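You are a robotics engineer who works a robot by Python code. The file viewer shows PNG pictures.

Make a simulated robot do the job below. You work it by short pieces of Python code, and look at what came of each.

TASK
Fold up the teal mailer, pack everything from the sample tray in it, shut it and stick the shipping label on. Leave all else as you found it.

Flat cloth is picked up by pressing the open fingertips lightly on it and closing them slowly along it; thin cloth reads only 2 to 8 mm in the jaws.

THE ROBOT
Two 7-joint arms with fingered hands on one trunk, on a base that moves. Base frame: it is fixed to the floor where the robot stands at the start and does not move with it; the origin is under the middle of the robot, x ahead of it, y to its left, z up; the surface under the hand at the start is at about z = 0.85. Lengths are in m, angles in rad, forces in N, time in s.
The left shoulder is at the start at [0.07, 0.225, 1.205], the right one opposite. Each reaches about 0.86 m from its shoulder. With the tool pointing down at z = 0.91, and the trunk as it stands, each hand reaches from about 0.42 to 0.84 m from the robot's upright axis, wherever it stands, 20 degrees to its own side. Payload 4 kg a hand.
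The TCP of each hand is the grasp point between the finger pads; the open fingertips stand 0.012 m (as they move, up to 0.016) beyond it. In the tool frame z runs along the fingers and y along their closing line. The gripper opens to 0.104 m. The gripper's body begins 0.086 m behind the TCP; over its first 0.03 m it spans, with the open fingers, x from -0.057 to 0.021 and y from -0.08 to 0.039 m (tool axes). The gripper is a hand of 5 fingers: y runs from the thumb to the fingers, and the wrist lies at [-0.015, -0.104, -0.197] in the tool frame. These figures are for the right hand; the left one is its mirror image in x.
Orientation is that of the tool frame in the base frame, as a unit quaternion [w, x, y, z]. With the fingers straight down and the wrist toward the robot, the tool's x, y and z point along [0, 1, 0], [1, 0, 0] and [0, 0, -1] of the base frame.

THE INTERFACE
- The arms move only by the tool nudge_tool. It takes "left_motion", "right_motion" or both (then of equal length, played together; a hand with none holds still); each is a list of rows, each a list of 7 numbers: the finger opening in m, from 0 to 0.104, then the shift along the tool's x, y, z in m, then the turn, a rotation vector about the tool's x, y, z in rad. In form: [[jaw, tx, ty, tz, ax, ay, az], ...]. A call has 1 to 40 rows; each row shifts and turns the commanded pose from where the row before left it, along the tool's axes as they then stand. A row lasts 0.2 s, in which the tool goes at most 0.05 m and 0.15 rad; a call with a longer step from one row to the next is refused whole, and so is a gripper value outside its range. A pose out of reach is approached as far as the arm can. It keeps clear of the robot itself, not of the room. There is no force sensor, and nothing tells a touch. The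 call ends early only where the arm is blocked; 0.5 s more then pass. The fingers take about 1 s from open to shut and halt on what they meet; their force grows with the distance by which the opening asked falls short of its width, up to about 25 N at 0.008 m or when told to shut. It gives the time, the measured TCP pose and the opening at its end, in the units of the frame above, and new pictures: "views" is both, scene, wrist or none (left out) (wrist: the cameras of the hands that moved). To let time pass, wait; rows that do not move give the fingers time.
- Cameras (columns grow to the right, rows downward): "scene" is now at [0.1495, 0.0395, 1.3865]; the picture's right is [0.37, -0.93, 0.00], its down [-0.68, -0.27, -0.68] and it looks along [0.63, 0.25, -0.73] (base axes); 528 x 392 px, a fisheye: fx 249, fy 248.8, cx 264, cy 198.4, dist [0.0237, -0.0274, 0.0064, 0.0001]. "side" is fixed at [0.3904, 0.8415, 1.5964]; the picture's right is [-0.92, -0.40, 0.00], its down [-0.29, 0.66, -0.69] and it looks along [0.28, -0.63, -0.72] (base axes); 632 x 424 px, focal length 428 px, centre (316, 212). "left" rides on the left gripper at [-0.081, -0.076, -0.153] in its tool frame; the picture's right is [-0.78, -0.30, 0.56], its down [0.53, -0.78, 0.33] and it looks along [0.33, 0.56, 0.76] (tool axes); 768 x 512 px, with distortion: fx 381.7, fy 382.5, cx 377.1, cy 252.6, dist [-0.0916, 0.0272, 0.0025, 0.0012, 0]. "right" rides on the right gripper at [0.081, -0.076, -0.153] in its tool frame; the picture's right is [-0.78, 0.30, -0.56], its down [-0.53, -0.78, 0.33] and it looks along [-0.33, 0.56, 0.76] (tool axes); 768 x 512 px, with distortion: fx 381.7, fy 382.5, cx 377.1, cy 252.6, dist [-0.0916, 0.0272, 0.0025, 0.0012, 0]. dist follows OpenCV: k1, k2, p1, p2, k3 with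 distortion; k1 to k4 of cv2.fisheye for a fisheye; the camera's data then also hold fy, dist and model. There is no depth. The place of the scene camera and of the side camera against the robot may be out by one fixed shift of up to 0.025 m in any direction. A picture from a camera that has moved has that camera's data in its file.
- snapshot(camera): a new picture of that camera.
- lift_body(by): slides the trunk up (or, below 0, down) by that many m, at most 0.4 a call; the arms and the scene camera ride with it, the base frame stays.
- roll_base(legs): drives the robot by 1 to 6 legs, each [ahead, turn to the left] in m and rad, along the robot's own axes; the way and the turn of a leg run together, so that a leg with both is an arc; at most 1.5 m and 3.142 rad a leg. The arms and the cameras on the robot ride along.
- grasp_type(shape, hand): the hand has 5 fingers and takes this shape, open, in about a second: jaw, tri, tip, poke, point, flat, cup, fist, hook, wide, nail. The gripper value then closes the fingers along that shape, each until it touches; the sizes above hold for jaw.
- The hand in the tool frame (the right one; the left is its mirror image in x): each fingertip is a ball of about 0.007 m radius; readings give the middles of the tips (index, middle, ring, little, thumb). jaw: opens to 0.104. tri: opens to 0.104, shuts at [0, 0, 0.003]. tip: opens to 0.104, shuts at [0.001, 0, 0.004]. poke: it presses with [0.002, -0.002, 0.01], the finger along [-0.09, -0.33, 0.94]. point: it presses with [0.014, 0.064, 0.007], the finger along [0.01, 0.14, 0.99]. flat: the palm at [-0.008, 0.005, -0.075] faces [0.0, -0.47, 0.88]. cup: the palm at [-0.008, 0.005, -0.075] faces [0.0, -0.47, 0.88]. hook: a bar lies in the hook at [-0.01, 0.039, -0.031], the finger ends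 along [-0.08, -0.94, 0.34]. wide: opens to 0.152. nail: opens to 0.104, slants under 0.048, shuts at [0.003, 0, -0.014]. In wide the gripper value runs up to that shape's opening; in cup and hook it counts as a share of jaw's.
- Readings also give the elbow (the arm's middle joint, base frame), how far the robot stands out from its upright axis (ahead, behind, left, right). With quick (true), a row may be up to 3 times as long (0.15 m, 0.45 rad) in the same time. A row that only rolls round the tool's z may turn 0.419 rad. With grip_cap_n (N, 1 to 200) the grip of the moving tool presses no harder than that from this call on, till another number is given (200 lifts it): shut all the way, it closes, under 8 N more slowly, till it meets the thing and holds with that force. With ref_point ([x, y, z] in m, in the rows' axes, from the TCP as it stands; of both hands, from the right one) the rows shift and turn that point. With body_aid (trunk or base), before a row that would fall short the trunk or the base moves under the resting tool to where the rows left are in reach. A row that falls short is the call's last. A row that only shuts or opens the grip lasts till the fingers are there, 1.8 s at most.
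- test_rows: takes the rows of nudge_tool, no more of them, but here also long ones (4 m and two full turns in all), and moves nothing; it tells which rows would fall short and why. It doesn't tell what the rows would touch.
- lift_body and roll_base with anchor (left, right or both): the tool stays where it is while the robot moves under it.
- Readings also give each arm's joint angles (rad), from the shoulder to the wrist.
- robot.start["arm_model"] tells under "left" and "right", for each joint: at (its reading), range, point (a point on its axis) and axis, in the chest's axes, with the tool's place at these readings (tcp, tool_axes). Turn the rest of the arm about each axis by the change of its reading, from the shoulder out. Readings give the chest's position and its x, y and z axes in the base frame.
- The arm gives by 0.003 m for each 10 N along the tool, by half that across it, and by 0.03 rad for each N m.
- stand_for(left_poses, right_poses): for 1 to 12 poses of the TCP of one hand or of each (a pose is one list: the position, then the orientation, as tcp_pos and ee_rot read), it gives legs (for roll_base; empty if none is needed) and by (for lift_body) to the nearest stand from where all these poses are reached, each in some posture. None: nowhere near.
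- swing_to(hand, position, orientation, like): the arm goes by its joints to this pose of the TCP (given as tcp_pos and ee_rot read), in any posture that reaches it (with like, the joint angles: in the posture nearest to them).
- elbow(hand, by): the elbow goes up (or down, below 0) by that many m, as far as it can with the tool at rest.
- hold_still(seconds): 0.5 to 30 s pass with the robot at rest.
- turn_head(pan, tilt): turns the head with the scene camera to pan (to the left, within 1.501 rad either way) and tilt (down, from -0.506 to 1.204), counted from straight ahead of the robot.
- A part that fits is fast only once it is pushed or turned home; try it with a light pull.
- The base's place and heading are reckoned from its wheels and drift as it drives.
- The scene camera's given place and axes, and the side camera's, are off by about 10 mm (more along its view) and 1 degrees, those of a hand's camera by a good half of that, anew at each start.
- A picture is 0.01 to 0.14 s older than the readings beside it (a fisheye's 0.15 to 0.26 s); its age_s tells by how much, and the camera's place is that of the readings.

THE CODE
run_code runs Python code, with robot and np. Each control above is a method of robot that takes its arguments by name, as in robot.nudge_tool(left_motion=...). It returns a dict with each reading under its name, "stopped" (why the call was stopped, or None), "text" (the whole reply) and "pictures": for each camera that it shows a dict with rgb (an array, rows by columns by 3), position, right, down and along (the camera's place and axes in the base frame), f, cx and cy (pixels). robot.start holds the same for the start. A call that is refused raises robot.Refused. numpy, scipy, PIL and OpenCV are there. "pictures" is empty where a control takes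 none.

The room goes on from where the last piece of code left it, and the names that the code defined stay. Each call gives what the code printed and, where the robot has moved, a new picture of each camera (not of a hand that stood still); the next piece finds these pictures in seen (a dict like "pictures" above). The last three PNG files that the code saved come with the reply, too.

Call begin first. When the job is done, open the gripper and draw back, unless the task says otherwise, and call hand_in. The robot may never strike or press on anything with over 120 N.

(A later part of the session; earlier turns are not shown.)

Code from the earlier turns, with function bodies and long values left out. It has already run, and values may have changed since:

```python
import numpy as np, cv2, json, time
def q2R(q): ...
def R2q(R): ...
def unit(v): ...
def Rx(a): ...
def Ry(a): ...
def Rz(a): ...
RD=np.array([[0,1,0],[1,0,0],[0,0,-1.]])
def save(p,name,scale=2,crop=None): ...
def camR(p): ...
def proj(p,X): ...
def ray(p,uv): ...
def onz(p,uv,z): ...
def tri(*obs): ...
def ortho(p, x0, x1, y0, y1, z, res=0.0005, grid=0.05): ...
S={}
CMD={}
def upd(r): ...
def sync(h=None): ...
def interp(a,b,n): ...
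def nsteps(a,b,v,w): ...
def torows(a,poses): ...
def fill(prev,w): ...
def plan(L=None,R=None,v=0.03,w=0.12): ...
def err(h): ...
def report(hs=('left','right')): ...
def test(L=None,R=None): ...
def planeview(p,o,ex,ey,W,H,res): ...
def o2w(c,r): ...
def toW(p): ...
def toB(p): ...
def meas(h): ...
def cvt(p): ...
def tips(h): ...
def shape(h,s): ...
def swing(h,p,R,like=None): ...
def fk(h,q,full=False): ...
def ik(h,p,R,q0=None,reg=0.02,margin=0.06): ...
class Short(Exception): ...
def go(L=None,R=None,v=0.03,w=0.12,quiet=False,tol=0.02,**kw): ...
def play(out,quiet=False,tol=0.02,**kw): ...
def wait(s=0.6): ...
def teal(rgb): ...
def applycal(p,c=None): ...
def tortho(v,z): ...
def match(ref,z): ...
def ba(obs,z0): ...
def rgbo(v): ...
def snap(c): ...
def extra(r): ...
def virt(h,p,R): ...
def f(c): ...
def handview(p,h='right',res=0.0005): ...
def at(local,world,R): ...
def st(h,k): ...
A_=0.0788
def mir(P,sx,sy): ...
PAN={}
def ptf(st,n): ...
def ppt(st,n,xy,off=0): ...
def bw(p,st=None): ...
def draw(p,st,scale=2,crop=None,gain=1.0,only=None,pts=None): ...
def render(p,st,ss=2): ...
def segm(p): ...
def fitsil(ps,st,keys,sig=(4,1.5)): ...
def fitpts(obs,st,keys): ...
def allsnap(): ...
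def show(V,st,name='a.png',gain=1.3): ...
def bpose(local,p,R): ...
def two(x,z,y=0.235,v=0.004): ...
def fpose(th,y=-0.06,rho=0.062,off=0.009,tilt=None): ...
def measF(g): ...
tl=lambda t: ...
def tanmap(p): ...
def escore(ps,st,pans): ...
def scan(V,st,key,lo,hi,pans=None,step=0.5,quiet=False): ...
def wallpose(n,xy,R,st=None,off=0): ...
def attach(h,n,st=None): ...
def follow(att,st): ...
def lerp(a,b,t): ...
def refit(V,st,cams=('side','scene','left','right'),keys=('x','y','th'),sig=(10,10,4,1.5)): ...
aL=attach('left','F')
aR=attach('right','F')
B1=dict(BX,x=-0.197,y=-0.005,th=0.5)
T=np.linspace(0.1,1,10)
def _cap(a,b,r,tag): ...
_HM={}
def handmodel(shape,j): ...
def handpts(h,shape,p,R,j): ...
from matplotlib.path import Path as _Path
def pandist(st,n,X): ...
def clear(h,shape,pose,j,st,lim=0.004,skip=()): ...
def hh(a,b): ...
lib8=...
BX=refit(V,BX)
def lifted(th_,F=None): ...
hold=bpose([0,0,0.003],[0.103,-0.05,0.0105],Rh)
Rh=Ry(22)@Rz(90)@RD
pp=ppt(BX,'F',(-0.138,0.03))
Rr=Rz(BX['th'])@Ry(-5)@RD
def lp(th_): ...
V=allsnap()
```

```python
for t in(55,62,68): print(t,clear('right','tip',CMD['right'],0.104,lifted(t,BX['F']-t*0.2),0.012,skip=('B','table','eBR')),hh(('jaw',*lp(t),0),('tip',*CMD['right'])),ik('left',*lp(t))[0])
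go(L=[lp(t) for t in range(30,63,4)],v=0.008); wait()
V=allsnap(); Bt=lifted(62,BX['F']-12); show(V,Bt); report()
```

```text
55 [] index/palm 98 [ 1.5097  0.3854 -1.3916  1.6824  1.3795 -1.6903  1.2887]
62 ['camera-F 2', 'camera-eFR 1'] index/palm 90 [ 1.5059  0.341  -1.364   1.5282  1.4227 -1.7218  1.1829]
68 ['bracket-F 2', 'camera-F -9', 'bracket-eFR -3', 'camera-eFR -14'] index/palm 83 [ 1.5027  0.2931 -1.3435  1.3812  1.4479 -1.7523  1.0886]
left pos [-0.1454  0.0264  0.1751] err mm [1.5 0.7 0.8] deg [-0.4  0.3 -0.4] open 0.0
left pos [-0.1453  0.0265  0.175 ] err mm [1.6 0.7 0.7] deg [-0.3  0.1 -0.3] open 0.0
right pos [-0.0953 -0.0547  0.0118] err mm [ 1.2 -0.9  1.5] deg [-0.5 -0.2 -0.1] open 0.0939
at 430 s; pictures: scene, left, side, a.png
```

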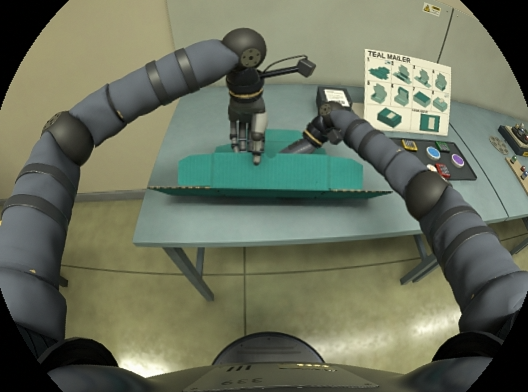

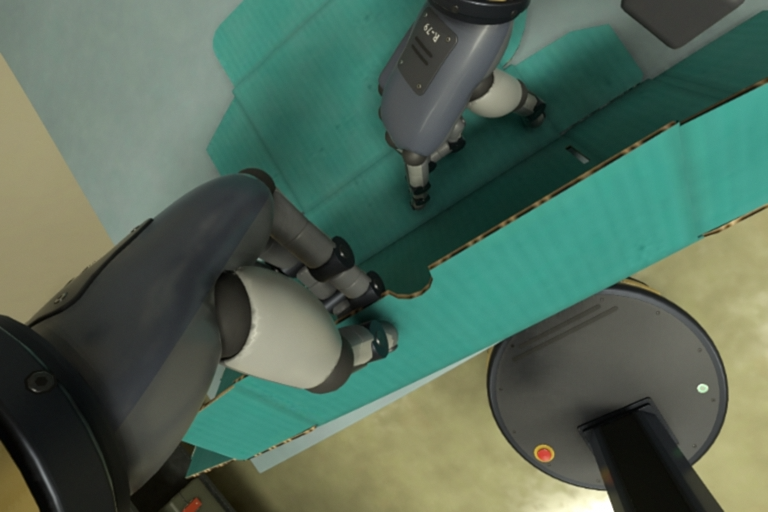

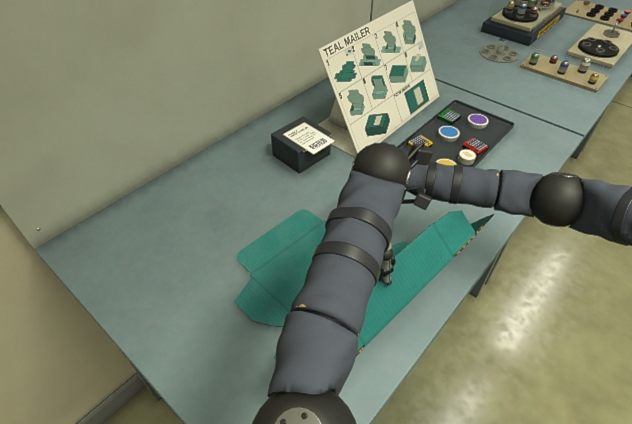

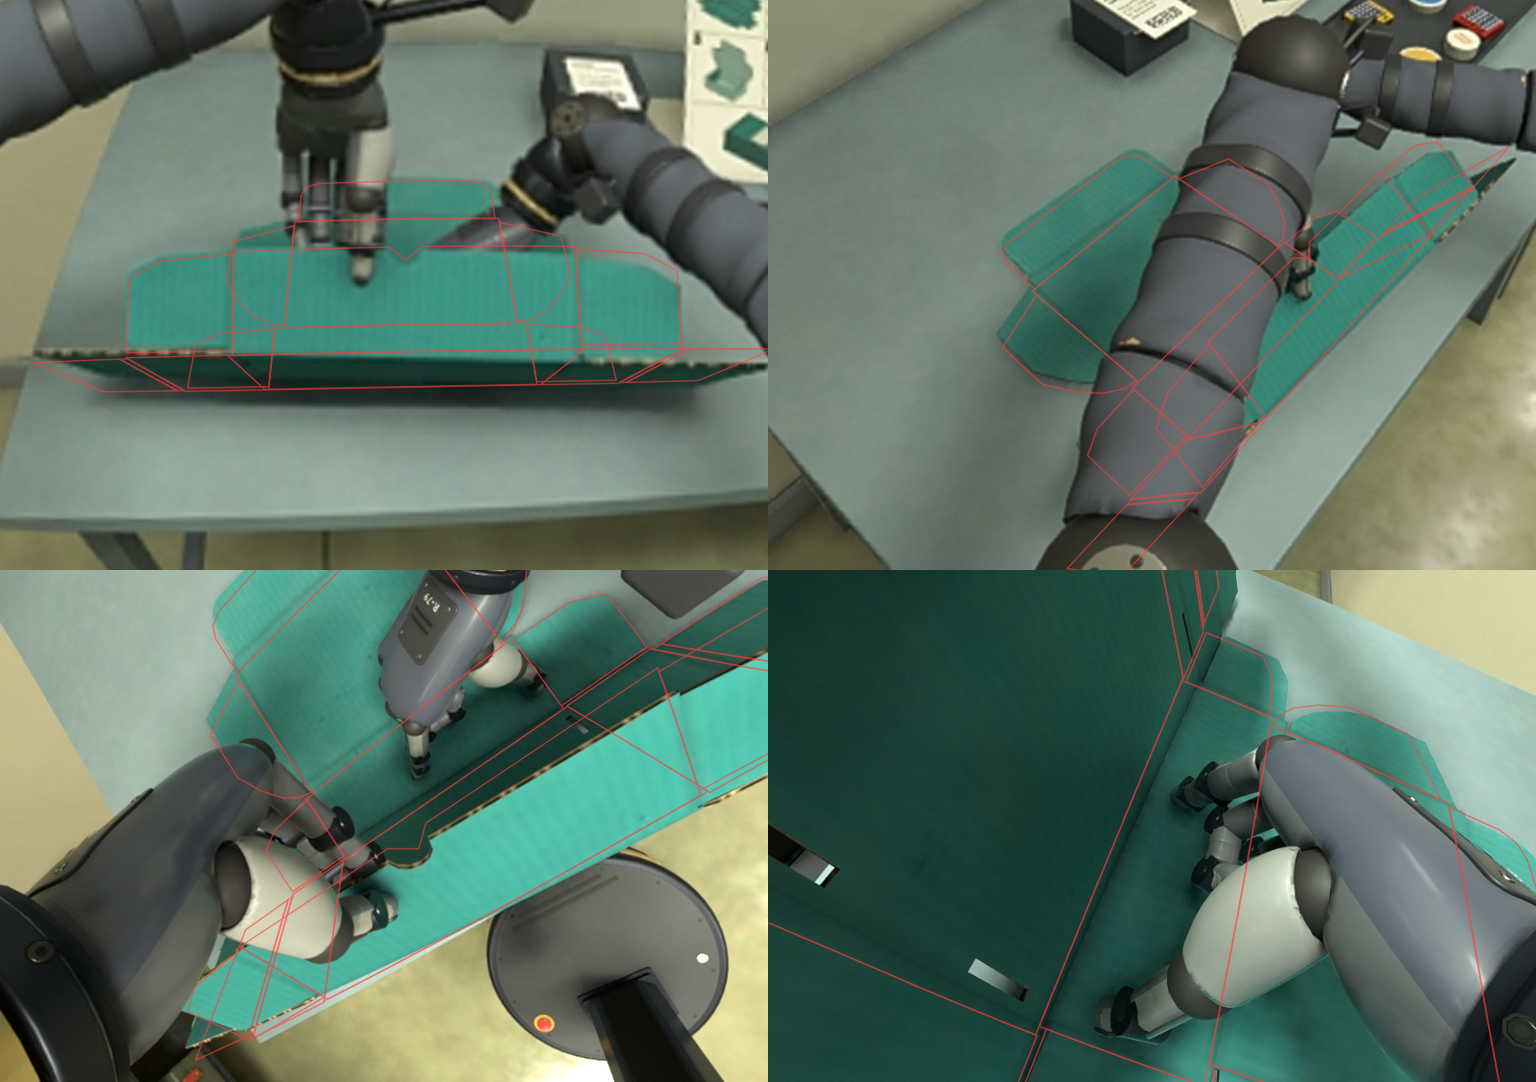

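```python
p,R=CMD['right'][:2]
go(R=[(p+[0.01,0,0.02],R),(p+[0.03,-0.03,0.06],R),(p+[0.02,-0.26,0.1],R)],v=0.02)
go(L=[lp(t) for t in list(range(58,0,-5))+[0]],v=0.01); wait()
go(R=[([-0.17,-0.36,0.14],Rz(60)@RD)],quiet=True)
V=allsnap(); BX['B']=40; s_=fitsil([V['side'],V['scene'],V['right']],BX,['x','y','th','B','lid'],sig=(10,10,4,1.5)); scan(V,s_,'F',50,130); print(s_); show(V,s_)
```

```text
right pos [-0.0761 -0.315   0.1097] err mm [ 0.4 -1.2 -0.6] deg [-0.1 -0.  -0.2] open 0.0985
left pos [-0.2701  0.0252  0.0622] err mm [2.4 0.7 0.5] deg [ 0.   0.1 -0.1] open 0.0
scan F 93.5 score 0.246 median 0.012
{'x': -0.1941, 'y': 0.0116, 'th': 10.6286, 'F': 93.5, 'eFL': -3.5, 'eFR': -1.5, 'B': 29.856, 'lid': -2.4725}
at 443 s; pictures: scene, right, left, side, a.png
```

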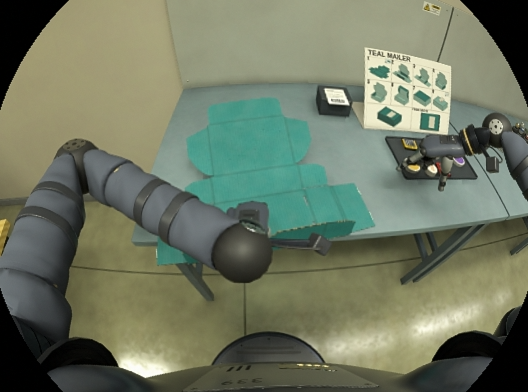

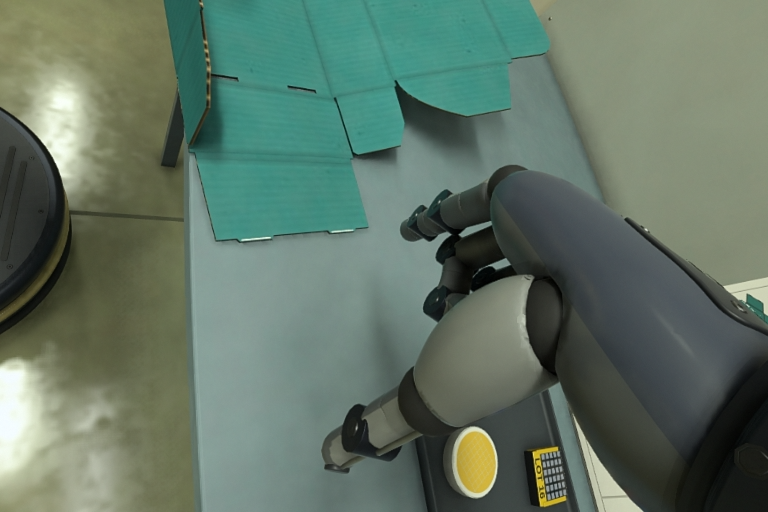

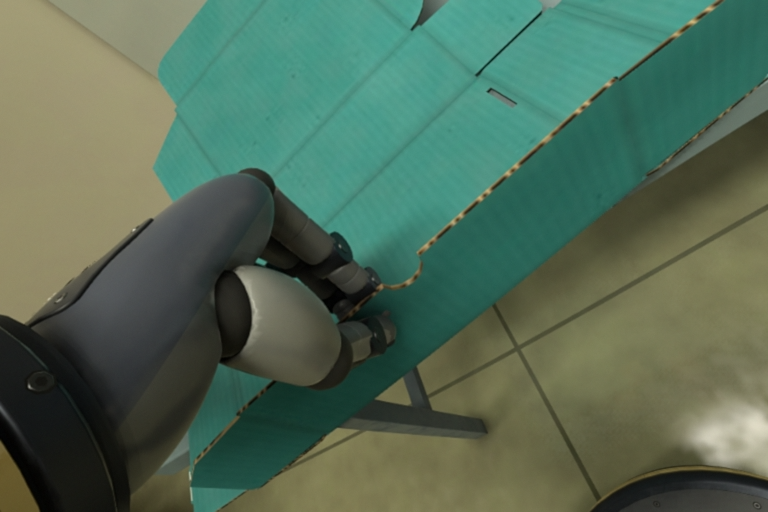

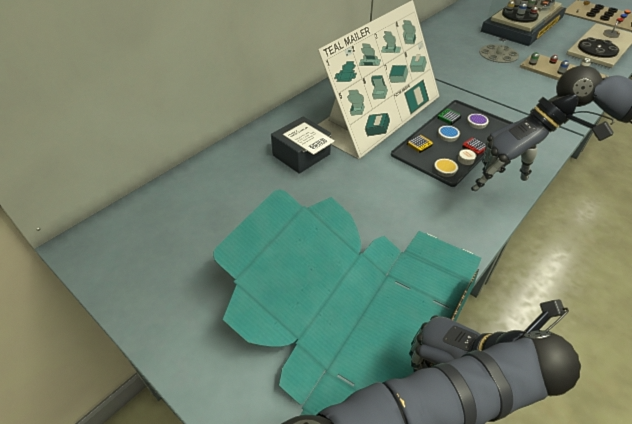

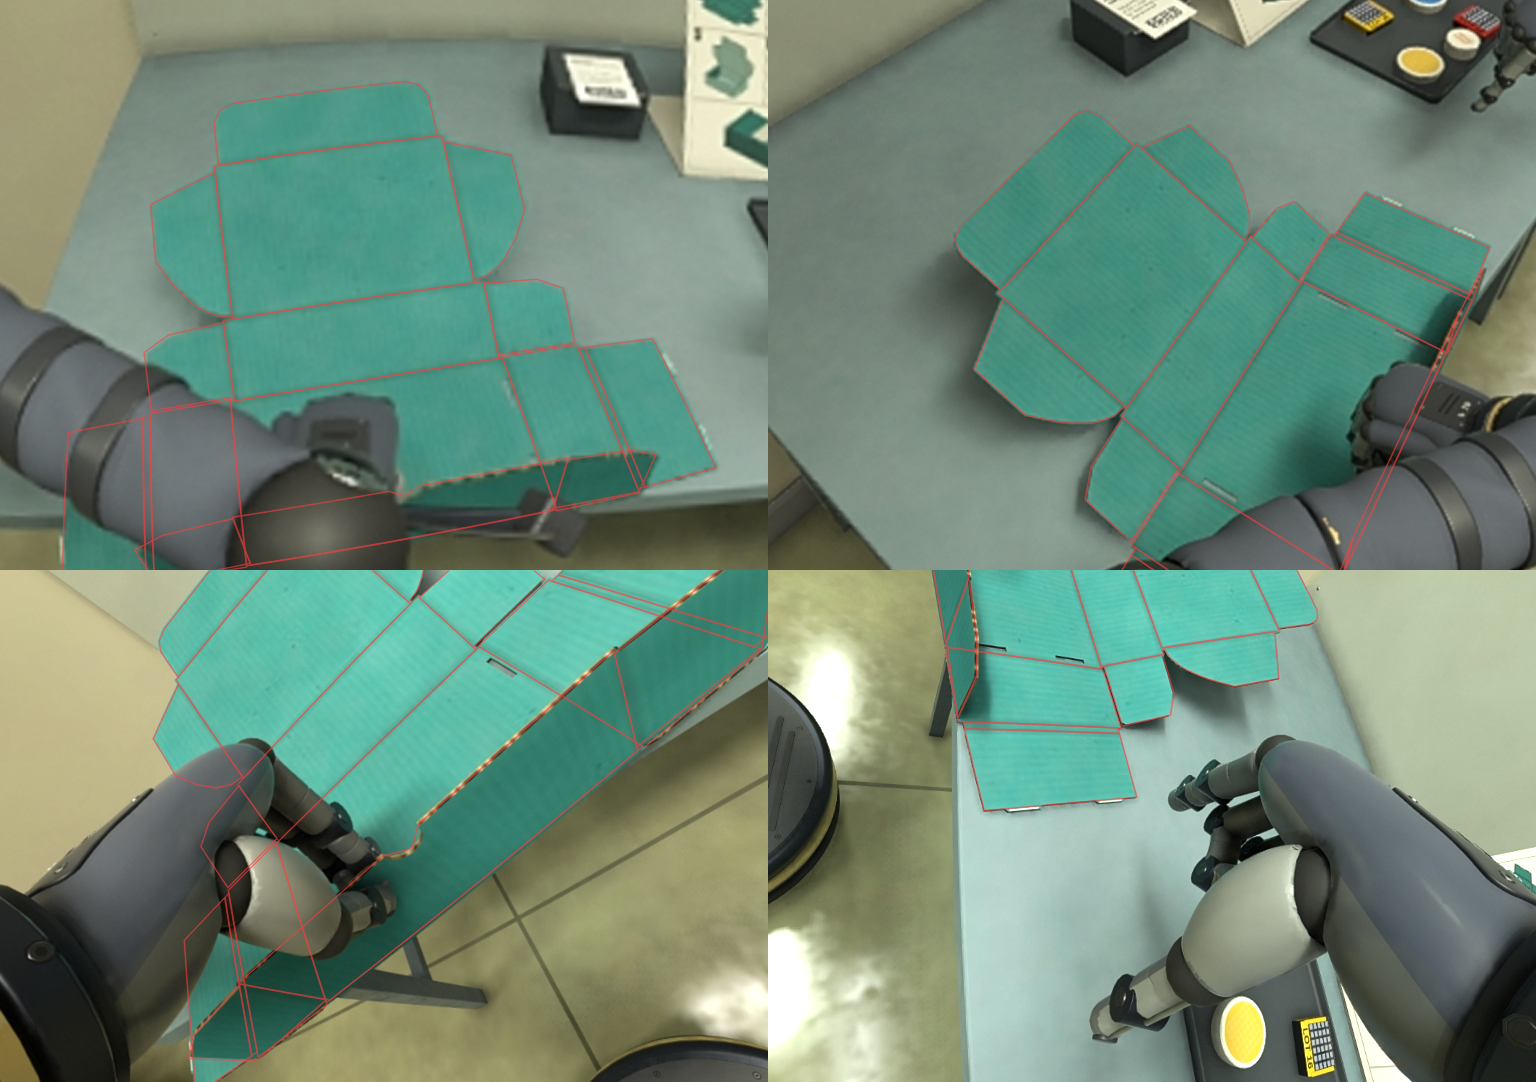

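```python
BX=s_
def frame(z,y):
    z=unit(z); y=np.array(y,float); y=unit(y-z*(y@z)); return np.array([np.cross(y,z),y,z]).T
def lidpush(st,j=0.05,yaw=20,xy=(0.245,-0.122)):
    Rl,t=ptf(st,'lid'); R=Rl@frame([0,np.cos(np.radians(yaw)),-np.sin(np.radians(yaw))],[0,0,-1])
    return (at([0.006,0.0329,0.0035],ppt(st,'lid',xy,-0.009),R),R)
end=dict(BX,B=114,lid=12)
q=S['right_joint angles']
for b in(30,50,70,90,114):
    s2=dict(BX,B=b,lid=0 if b==30 else 10); P_=lidpush(s2); q,e1,e2=ik('right',*P_,q0=q); print(b,P_[0],q,round(e1,4),clear('right','jaw',P_,0.05,s2,0.003))
for yaw in(-90,-70,-50):
  for tilt in(0,-12,-20):
    for x,y in((-0.02,0.06),(0.0,0.06),(-0.01,0.11)):
        Rr=Ry(tilt)@Rz(yaw)@RD; P_=bpose([0,0,0.003],[x,y,0.0105],Rr)
        c=clear('left','tip',P_,0.104,end,0.002,skip=('base','table','oL'))
        print(yaw,tilt,x,y,c,hh(('tip',*P_,0.104),('jaw',*lidpush(end),0.05)))
```

```text
30 [ 0.0294 -0.0625  0.1031] [ 1.1142  0.4903 -1.0687  1.1338  1.5572 -1.0164  1.6212] 0.0 ['index-dR -9', 'indextip-dR -1', 'little-dR 1', 'littletip-dR -6', 'middle-dR -4', 'middletip-dR -1', 'ring-dR -0', 'ringtip-dR -2']
50 [-0.0263 -0.0729  0.146 ] [ 0.838   0.7459 -0.9471  1.6612  1.272  -0.5561  1.6465] 0.0 ['index-dR -9', 'indextip-dR -1', 'little-dR 1', 'littletip-dR -6', 'middle-dR -4', 'middletip-dR -1', 'ring-dR -0', 'ringtip-dR -2']
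70 [-0.0786 -0.0827  0.1615] [ 0.573   0.8388 -0.829   1.861   1.0737 -0.2183  1.5607] 0.0 ['index-dR -9', 'indextip-dR -1', 'little-dR 1', 'littletip-dR -6', 'middle-dR -4', 'middletip-dR -1', 'ring-dR -0', 'ringtip-dR -2']
90 [-0.1329 -0.0929  0.1579] [ 0.4028  0.9071 -0.8739  1.9016  0.8978  0.2491  1.456 ] 0.0 ['index-dR -9', 'indextip-dR -1', 'little-dR 1', 'littletip-dR -6', 'middle-dR -4', 'middletip-dR -1', 'ring-dR -0', 'ringtip-dR -2']
114 [-0.1916 -0.104   0.1291] [ 0.2896  0.8547 -0.9531  1.7324  0.628   0.8166  1.3579] 0.0 ['flange-eFR -2', 'index-dR -9', 'indextip-dR -1', 'little-dR 1', 'littletip-dR -6', 'middle-dR -4', 'middletip-dR -1', 'ring-dR -0', 'ringtip-dR -2', 'flange-table -2', 'wrist-table -24']
-90 0 -0.02 0.06 ['flange-lid -27', 'little-lid -4', 'palm-lid -16', 'bracket-dL -11', 'flange-dL -33', 'palm-dL -5', 'wrist-dL -7'] index/thumbtip 111
-90 0 0.0 0.06 ['little-B -2', 'littletip-B -0', 'flange-lid -14', 'little-lid -8', 'littletip-lid -4', 'palm-lid -16', 'ring-lid -5', 'bracket-dL -11', 'flange-dL -16', 'palm-dL -6'] index/thumbtip 116
-90 0 -0.01 0.11 ['little-lid -8', 'palm-lid -17', 'bracket-dL -1', 'flange-dL -24', 'palm-dL -17'] index/thumbtip 161
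-90 -12 -0.02 0.06 ['flange-lid -15', 'palm-lid -7', 'flange-tuck -1', 'flange-dL -27', 'palm-dL -2', 'wrist-dL -10'] index/thumbtip 111
-90 -12 0.0 0.06 ['flange-lid -27', 'little-lid -9', 'palm-lid -17', 'bracket-dL -6', 'flange-dL -37', 'palm-dL -5', 'wrist-dL -15'] palm/thumbtip 113
-90 -12 -0.01 0.11 ['little-lid -1', 'palm-lid -9', 'flange-dL -29', 'palm-dL -15'] index/thumbtip 160
-90 -20 -0.02 0.06 ['flange-lid 2', 'flange-dL -4'] palm/thumbtip 111
-90 -20 0.0 0.06 ['flange-lid -14', 'little-lid -1', 'palm-lid -8', 'flange-tuck 1', 'flange-dL -22', 'palm-dL -2', 'wrist-dL -10'] palm/thumbtip 112
-90 -20 -0.01 0.11 ['flange-dL -10', 'palm-dL 1'] index/thumbtip 160
-70 0 -0.02 0.06 ['flange-lid -20', 'little-lid -8', 'palm-lid -15', 'flange-tuck -0', 'bracket-dL 1', 'flange-dL -34', 'palm-dL -13', 'wrist-dL -11'] index/thumbtip 114
-70 0 0.0 0.06 ['little-B -9', 'flange-lid -26', 'little-lid -6', 'littletip-lid -1', 'middle-lid 1', 'palm-lid -17', 'ring-lid -9', 'bracket-dL -11', 'flange-dL -34', 'palm-dL -9', 'wrist-dL -13'] index/thumbtip 120
-70 0 -0.01 0.11 ['little-B -1', 'little-lid -9', 'palm-lid -11', 'ring-lid -5', 'bracket-dL 2', 'flange-dL -34', 'palm-dL -12'] index/thumbtip 164
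-70 -12 -0.02 0.06 ['little-lid -1', 'palm-lid -4', 'flange-dL -0'] index/thumbtip 111
-70 -12 0.0 0.06 ['little-B 0', 'flange-lid -12', 'little-lid -8', 'palm-lid -17', 'ring-lid -2', 'flange-dL -18', 'palm-dL -8', 'wrist-dL -5'] index/thumbtip 115
-70 -12 -0.01 0.11 ['little-lid -9', 'palm-lid -12', 'flange-dL -7', 'palm-dL -10'] index/thumbtip 161
-70 -20 -0.02 0.06 ['thenar-F 0'] index/thumbtip 111
-70 -20 0.0 0.06 ['little-lid -9', 'palm-lid -10'] index/thumbtip 113
-70 -20 -0.01 0.11 ['little-lid -1', 'palm-lid -2', 'palm-dL 1'] index/thumbtip 160
-50 0 -0.02 0.06 ['flange-lid -8', 'little-lid -9', 'palm-lid -15', 'ring-lid -2', 'flange-tuck -4', 'wrist-tuck -2', 'flange-dL -11', 'palm-dL -0'] palm/thumbtip 120
-50 0 0.0 0.06 ['little-B -9', 'ring-B -2', 'flange-lid -23', 'little-lid -4', 'middle-lid -6', 'palm-lid -17', 'ring-lid -9', 'wrist-lid -4', 'flange-tuck -9', 'wrist-tuck -6', 'flange-dL -29', 'palm-dL -16', 'wrist-dL -9'] palm/thumbtip 126
-50 0 -0.01 0.11 ['little-B -3', 'little-lid -7', 'palm-lid -9', 'ring-lid -9', 'little-eBL 0', 'flange-dL -17', 'little-dL -8', 'palm-dL -17', 'ring-dL -0'] palm/thumbtip 170
-50 -12 -0.02 0.06 ['thenar-F 1', 'little-lid -4', 'palm-lid -4'] palm/thumbtip 116
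-50 -12 0.0 0.06 ['little-B -2', 'little-lid -9', 'palm-lid -16', 'ring-lid -7'] palm/thumbtip 120
-50 -12 -0.01 0.11 ['little-lid -7', 'palm-lid -10', 'ring-lid 1', 'little-dL -9', 'palm-dL -12'] index/thumbtip 167
-50 -20 -0.02 0.06 ['thenar-F -9'] index/thumbtip 114
-50 -20 0.0 0.06 ['little-lid -9', 'palm-lid -11', 'ring-lid 2'] palm/thumbtip 117
-50 -20 -0.01 0.11 ['little-lid -3', 'palm-lid -2', 'little-dL -3', 'palm-dL -3'] index/thumbtip 165
at 443 s; pictures: none, as the robot has not moved
```

```python
H=frame([0,1,0],[1,0,0])
def touch(h,shape_,j,R,local,st,n,xy,pans,side=-1,parts=('index','middle','ring','little')):
    # slide along the panel normal until the named parts just touch the panels from the given side
    nrm=ptf(st,n)[0][:,2]*side; p0=at(local,ppt(st,n,xy),R)
    X,r,t=handpts(h,shape_,p0,R,j); m=np.array([any(k in x for k in parts) for x in t]); X=X[m]; r=r[m]
    for d in np.arange(0.06,-0.02,-0.0005):
        if min((pandist(st,q,X+d*nrm)-r).min() for q in pans)<=0: break
    return (p0+d*nrm,R)
def lidpush(st,j=0.06):
    ph=st['B']+st.get('lid',0); pr=np.interp(ph,[30,70,126],[35,70,108]); be=np.interp(ph,[30,80,126],[0,10,30])
    R=Rz(st['th'])@Ry(90-pr)@Rx(-be)@H
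    return touch('right','jaw',j,R,[0.006,0.037,0.0035],st,'lid',(0.255,-0.125),['lid','dR'])
HL=bpose([0,0,0.003],[-0.018,0.06,0.0075],Ry(-20)@Rz(-75)@RD); print(ik('left',*HL),clear('left','tip',HL,0.104,end,0.002,skip=('base','table','oL')))
q=S['right_joint angles']
for b in(30,50,70,90,105,114):
    s2=dict(BX,B=b,lid=-2 if b==30 else 10); P_=lidpush(s2); q,e1,e2=ik('right',*P_,q0=q); print(b,P_[0],q,round(e1,4),clear('right','jaw',P_,0.06,s2,0.003),hh(('tip',*HL,0.104),('jaw',*P_,0.06)), fk('right',q,True)[2][3])
```

```text
(array([ 1.7445,  0.584 , -2.4035,  2.2412,  0.0903, -0.7342,  1.2864]), np.float64(2.5213993384639383e-05), np.float64(0.01399909789790393)) []
30 [ 0.037  -0.0758  0.1073] [ 1.1227  0.3794 -1.029   0.6901  2.0835 -1.1428  0.9816] 0.0 ['indextip-dR -0', 'middletip-dR 1'] little/thumbtip 235 [-0.3018 -0.331   0.2258]
50 [-0.0229 -0.0876  0.1567] [ 0.9325  0.6489 -0.8989  1.2783  2.0371 -0.8832  0.795 ] 0.0 ['indextip-dR -0', 'littletip-dR 1', 'middletip-dR 0', 'ringtip-dR 1'] little/thumbtip 197 [-0.363  -0.411   0.1997]
70 [-0.0761 -0.098   0.1745] [ 0.7697  0.7941 -0.7951  1.5781  2.0264 -0.7333  0.6196] 0.0 ['indextip-dR 2', 'littletip-dR -0', 'middletip-dR 1', 'ringtip-dR 0'] little/thumbtip 175 [-0.4115 -0.4488  0.1884]
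90 [-0.1311 -0.1091  0.1756] [ 0.6202  0.9473 -0.7267  1.8399  1.9656 -0.591   0.458 ] 0.0 ['littletip-dR -0', 'ringtip-dR 2'] palm/thumbtip 162 [-0.4596 -0.483   0.1951]
105 [-0.1725 -0.1174  0.1642] [ 0.444   1.0605 -0.6563  2.017   1.9311 -0.4373  0.2853] 0.0 ['littletip-dR -0', 'ringtip-dR 2'] palm/thumbtip 151 [-0.5021 -0.5044  0.2036]
114 [-0.1964 -0.1221  0.1522] [ 0.2926  1.1123 -0.589   2.1061  1.9274 -0.3331  0.1363] 0.0 ['littletip-dR -0', 'ringtip-dR 2'] palm/thumbtip 147 [-0.5294 -0.5131  0.2074]
at 443 s; pictures: none, as the robot has not moved
```

```python
go(L=[(None,None,0.035)],quiet=True); wait()
go(L=[(CMD['left'][0]+[0,0,0.06],None)],quiet=True,v=0.015)
shape('left','tip'); shape('right','jaw'); wait()
V=allsnap(); s_=fitsil([V['side'],V['scene'],V['right']],BX,['x','y','th','B'],sig=(6,4,1.5)); scan(V,s_,'F',50,130); print(s_); show(V,s_)
```

```text
scan F 92.5 score 0.222 median 0.009
{'x': -0.1937, 'y': 0.0117, 'th': 10.5847, 'F': 92.5, 'eFL': -3.5, 'eFR': -1.5, 'B': 29.9691, 'lid': -2.4725}
at 449 s; pictures: scene, left, side, a.png
```

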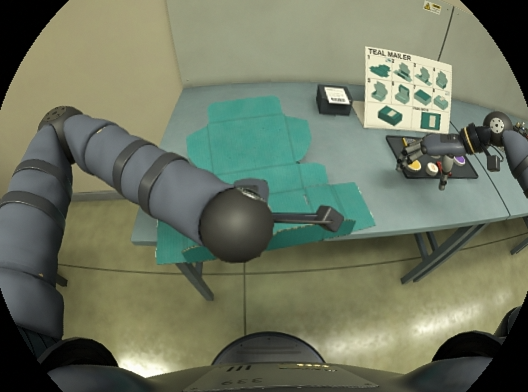

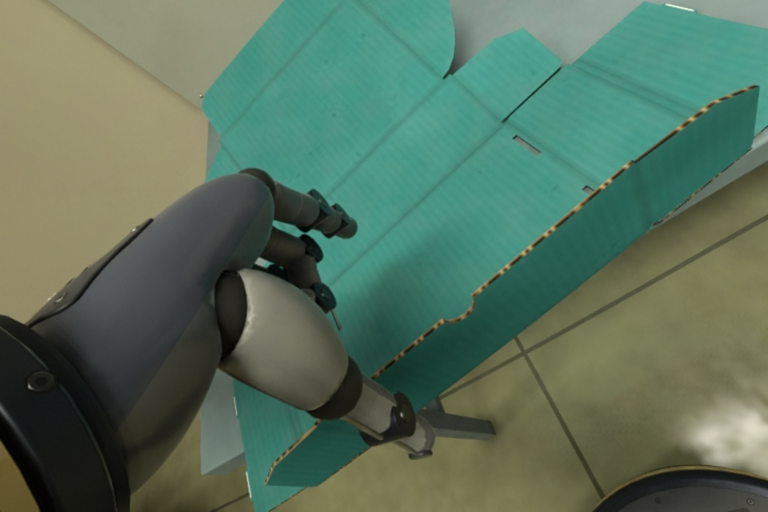

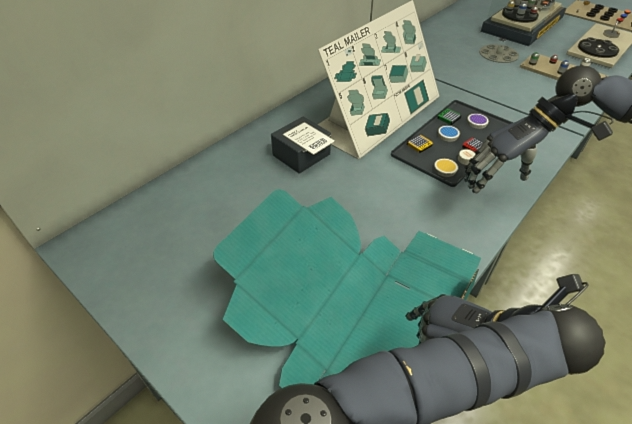

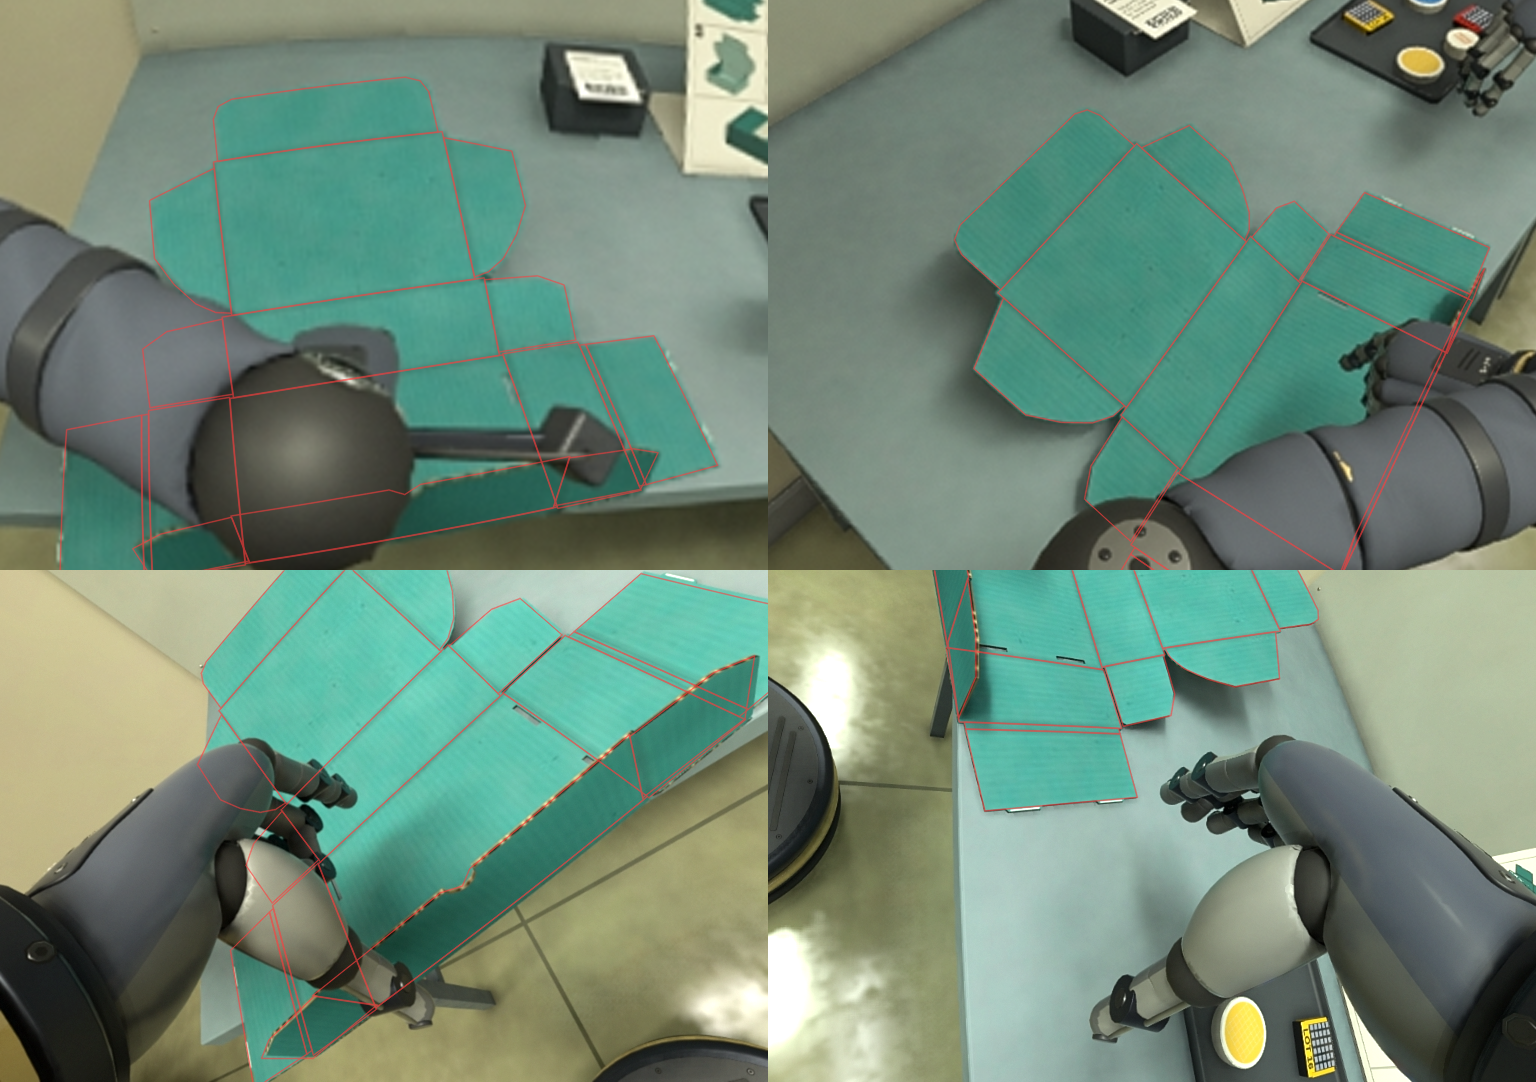

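```python
BX=s_
def report(hs=('left','right')):
    for h in hs:
        e,a=err(h); print(h,'pos',meas(h)[0],'err mm',np.round(e*1000,1),'deg',np.round(a,1),'open',S[h+'_opening'],'elbow',np.round(toW(S[h+'_elbow']),2),'q',S[h+'_joint angles'])
HL=bpose([0,0,0.003],[-0.014,0.055,0.0065],Ry(-20)@Rz(-80)@RD)
go(L=[(HL[0]+[0,0,0.11],HL[1])]); go(L=[(HL[0]+[0,0,0.02],HL[1])],v=0.02,quiet=True); go(L=[HL],v=0.005); print(tips('left')[[0,4]])
P0=lidpush(dict(BX,B=26)); side=Rz(BX['th'])@np.array([0,-1,0])
go(R=[(P0[0]+side*0.12+[-0.03,0,0.03],P0[1],0.07),(P0[0]+side*0.09,P0[1],0.06)]); go(R=[P0],v=0.02)
go(R=[lidpush(dict(BX,B=b,lid=min(10,(b-30)/2))) for b in range(30,71,8)],v=0.012); wait()
V=allsnap(); s_=fitsil([V['side'],V['scene']],dict(BX,B=70,lid=8),['x','y','th','B','lid'],sig=(8,4,1.5)); print(s_); show(V,s_)
```

```text
left pos [-0.2176  0.0638  0.1202] err mm [1.  0.8 0.9] deg [-0.1  0.2  0.1] open 0.0983 elbow [-0.34  0.44  0.42] q [1.899, 0.766, -2.1, 2.337, 0.777, -0.709, 0.668]
left pos [-0.2186  0.0625  0.0131] err mm [-0.1 -0.5  3.8] deg [0.4 0.2 0.1] open 0.0983 elbow [-0.32  0.43  0.33] q [1.534, 0.728, -2.112, 2.21, 0.368, -0.717, 0.777]
[[-0.1985  0.0073  0.0139]
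 [-0.2375  0.1199  0.009 ]]
NOTE: ['right hand out of reach, approached as far as the arm can: row 21 (row 21: joint 4 at its end (1 is at the shoulder); short by 0.026 m and 0.0 rad)']
right pos [ 0.0445 -0.1785  0.1095] err mm [-14.6 -15.2  14.2] deg [-0.  -0.1 -0. ] open 0.0606 elbow [-0.27 -0.29  0.28] q [1.292, 0.258, -0.983, 0.026, 2.114, -1.471, 0.613]
Traceback (most recent call last):
  File "code47", line 9, in <module>
    go(R=[(P0[0]+side*0.12+[-0.03,0,0.03],P0[1],0.07),(P0[0]+side*0.09,P0[1],0.06)]); go(R=[P0],v=0.02)
    ~~^^^^^^^^^^^^^^^^^^^^^^^^^^^^^^^^^^^^^^^^^^^^^^^^^^^^^^^^^^^^^^^^^^^^^^^^^^^^^^
Short: None
at 461 s; pictures: scene, right, left, side
```

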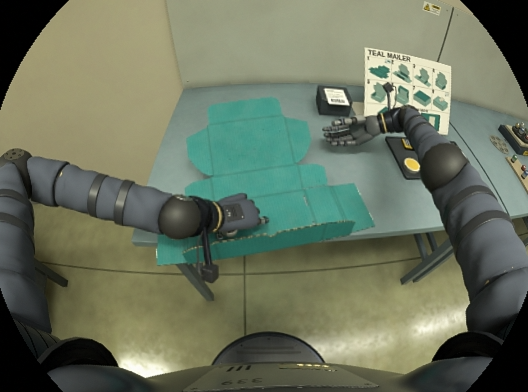

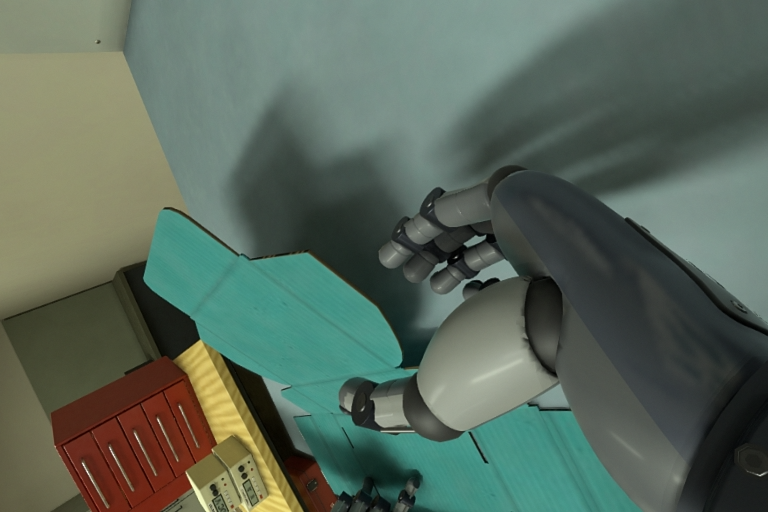

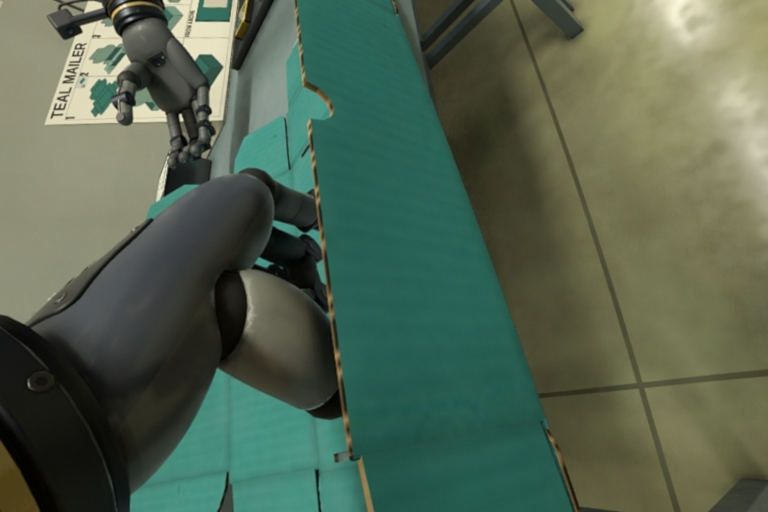

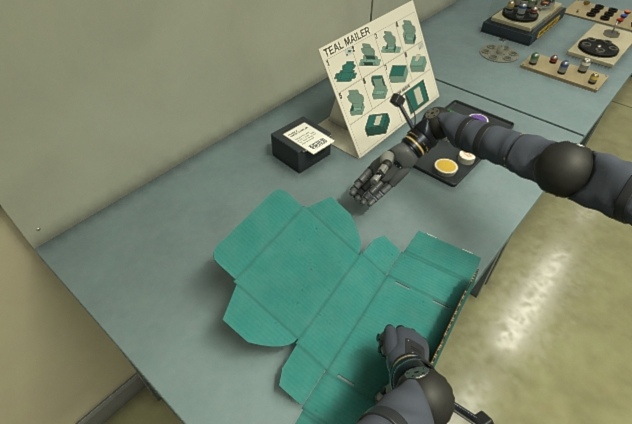

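```python
HL=bpose([0,0,0.003],[-0.014,0.055,0.0065],Rz(10)@Ry(-20)@Rz(-90)@RD)
go(L=[HL],v=0.005,w=0.03); print(tips('left')[[0,4]])
def lidpush(st,j=0.06):
    ph=st['B']+st.get('lid',0); pr=np.interp(ph,[30,70,126],[35,70,108]); be=np.interp(ph,[30,60,90,126],[-22,-5,14,30])
    R=Rz(st['th'])@Ry(90-pr)@Rx(-be)@H
    return touch('right','jaw',j,R,[0.006,0.037,0.0035],st,'lid',(0.255,-0.125),['lid','dR'])
P0=lidpush(dict(BX,B=26)); print(P0[0],ik('right',*P0,q0=[1.1,0.4,-1,1,2,-1,1]))
Pa=(P0[0]-P0[1][:,2]*0.095,P0[1],0.06)
go(R=[Pa]); go(R=[P0],v=0.02)
go(R=[lidpush(dict(BX,B=b,lid=min(10,(b-30)/2))) for b in range(30,71,8)],v=0.012); wait()
V=allsnap(); s_=fitsil([V['side'],V['scene']],dict(BX,B=70,lid=8),['x','y','th','B','lid'],sig=(8,4,1.5)); print(s_); show(V,s_)
```

```text
left pos [-0.2185  0.0629  0.0113] err mm [0.1 0.1 2. ] deg [ 0.4  0.1 -0.4] open 0.0915 elbow [-0.31  0.42  0.34] q [1.567, 0.681, -2.131, 2.194, 0.442, -0.752, 0.752]
[[-0.1969  0.0077  0.0085]
 [-0.2393  0.1166  0.0093]]
[ 0.0413 -0.0726  0.0948] (array([ 0.8807,  0.4812, -0.9184,  1.0224,  2.1067, -0.7429,  1.1988]), np.float64(8.319126255757603e-06), np.float64(0.004294032590604904))
right pos [ 0.0289 -0.1648  0.0748] err mm [-0.  -0.3  0.4] deg [ 0.2  0.2 -0.1] open 0.0606 elbow [-0.37 -0.39  0.17] q [0.826, 0.586, -0.838, 0.93, 2.231, -0.908, 1.018]
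right pos [ 0.0417 -0.0733  0.0945] err mm [ 0.4 -0.7 -0.3] deg [0.2 0.2 0. ] open 0.0606 elbow [-0.35 -0.37  0.18] q [0.89, 0.49, -0.951, 1.023, 2.147, -0.73, 1.183]
right pos [-0.0777 -0.0987  0.1743] err mm [-1.8 -0.9 -0.1] deg [0.2 0.  0.1] open 0.0609 elbow [-0.41 -0.45  0.18] q [0.726, 0.778, -0.754, 1.578, 2.042, -0.73, 0.607]
{'x': -0.1919, 'y': 0.0111, 'th': 10.1169, 'F': 92.5, 'eFL': -3.5, 'eFR': -1.5, 'B': 76.4018, 'lid': 0.2303}
at 470 s; pictures: scene, right, left, side, a.png
```

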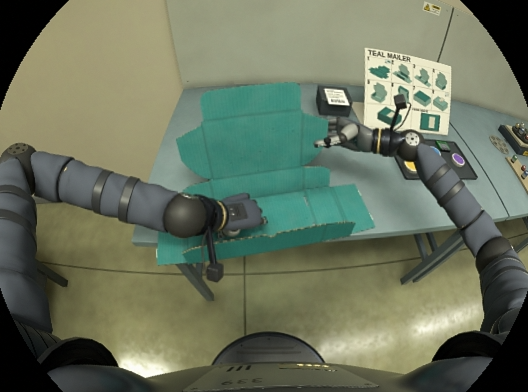

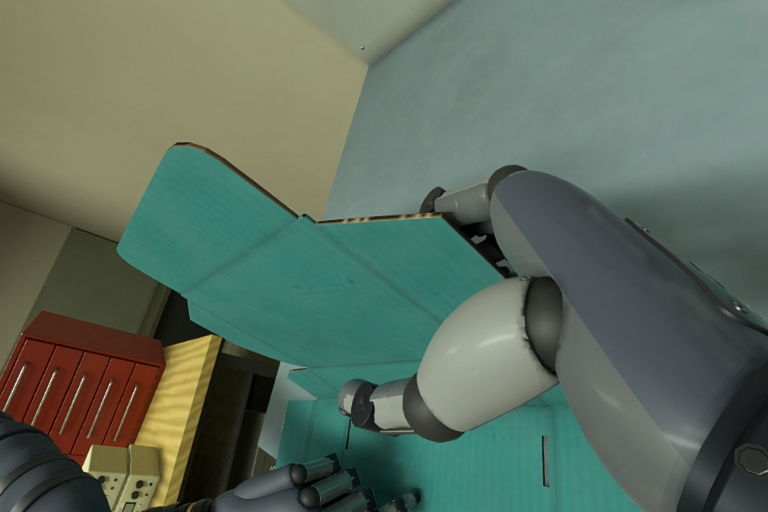

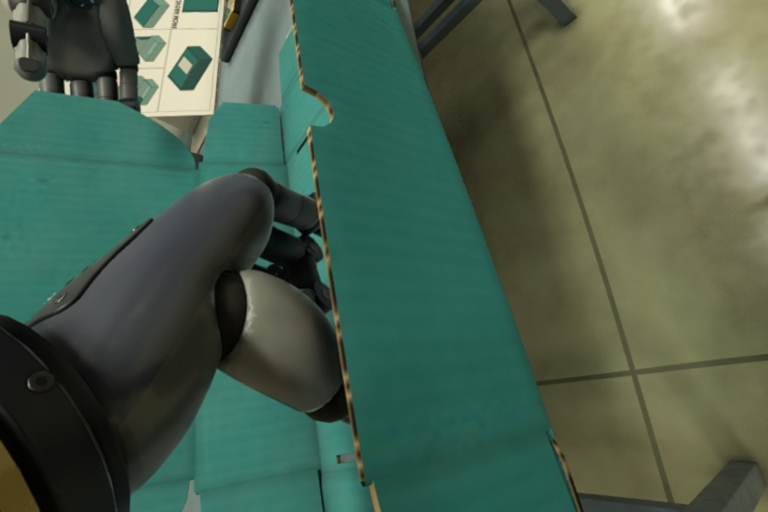

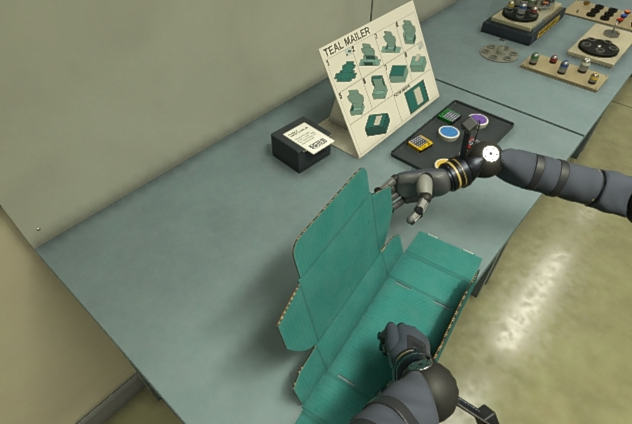

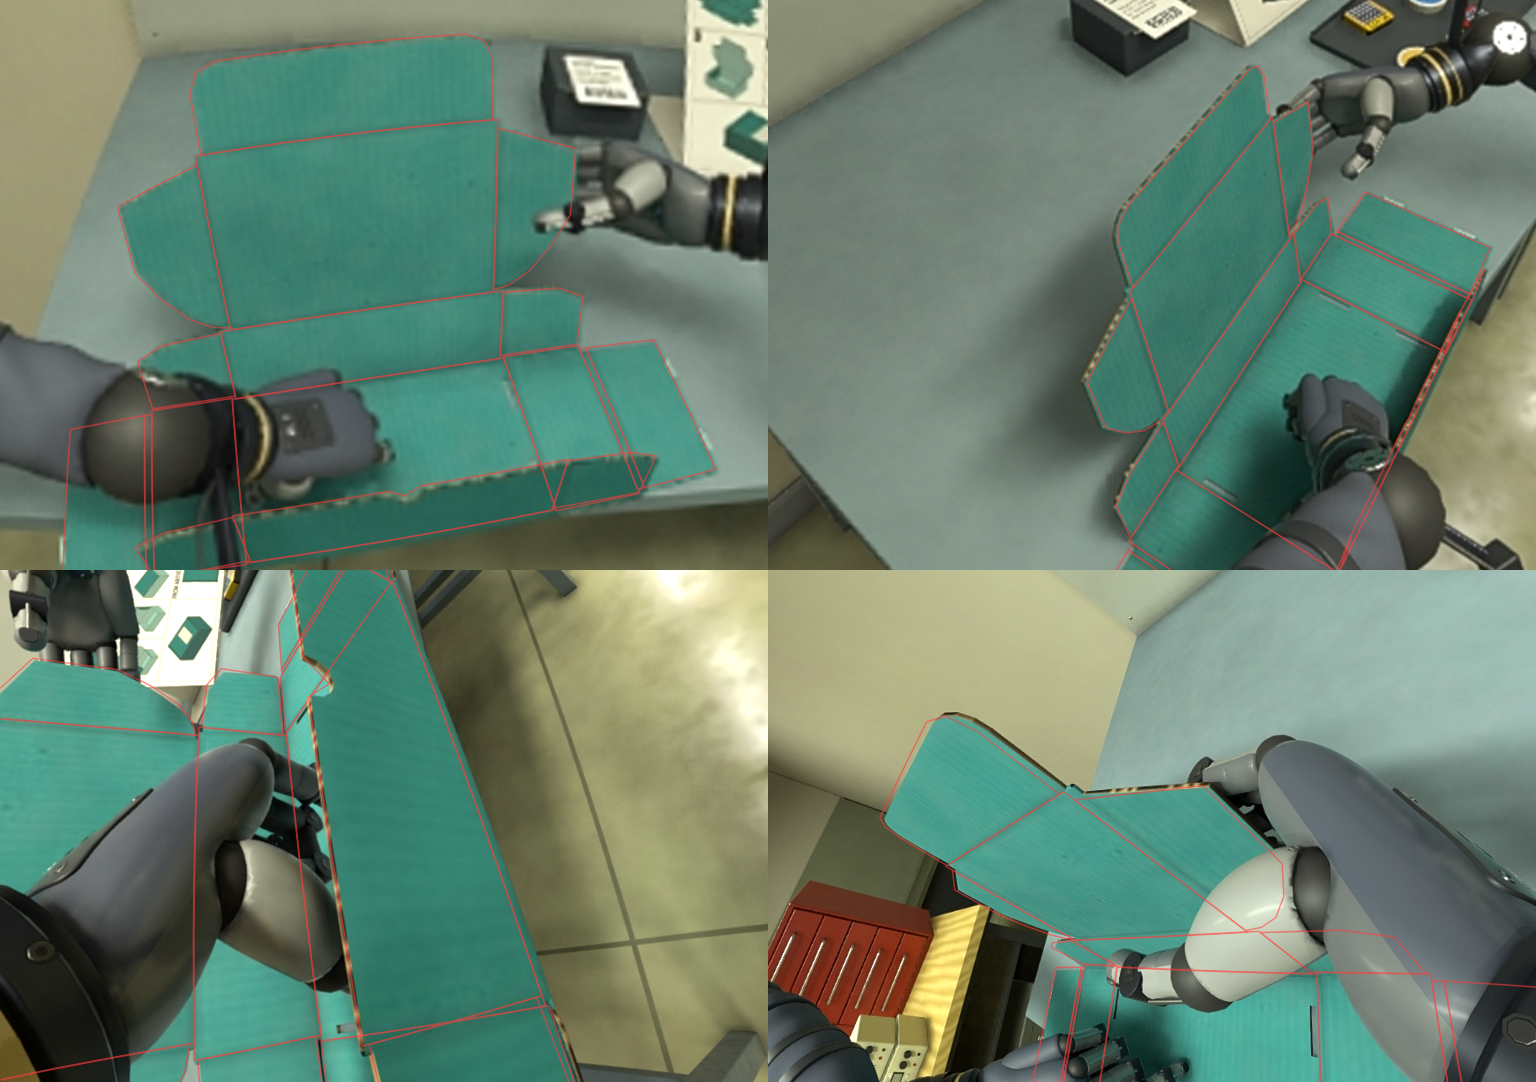

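```python
BX=s_
def fitB(g):
    V=allsnap(); s_=fitsil([V['side'],V['scene'],V['right']],dict(BX,B=g),['x','y','th','B','lid'],sig=(8,4,1.5)); print(s_); return V,s_
go(R=[lidpush(dict(BX,B=b,lid=2)) for b in (80,86,92,98,104)],v=0.01); wait()
V,s_=fitB(103)
go(R=[lidpush(dict(BX,B=b,lid=0),) for b in (100,94,88,82)],v=0.01,quiet=True); wait(1)
V,s_=fitB(90); show(V,s_)
```

```text
right pos [-0.1566 -0.1147  0.1739] err mm [0.1 0.4 3.4] deg [0.2 0.  0.2] open 0.0615 elbow [-0.48 -0.5   0.2 ] q [0.515, 1.012, -0.679, 1.946, 1.951, -0.515, 0.396]
{'x': -0.2058, 'y': 0.0093, 'th': 9.397, 'F': 92.5, 'eFL': -3.5, 'eFR': -1.5, 'B': 114.3537, 'lid': -21.6379}
{'x': -0.2017, 'y': 0.0131, 'th': 7.8405, 'F': 92.5, 'eFL': -3.5, 'eFR': -1.5, 'B': 91.8548, 'lid': -18.0746}
at 480 s; pictures: scene, right, side, a.png
```

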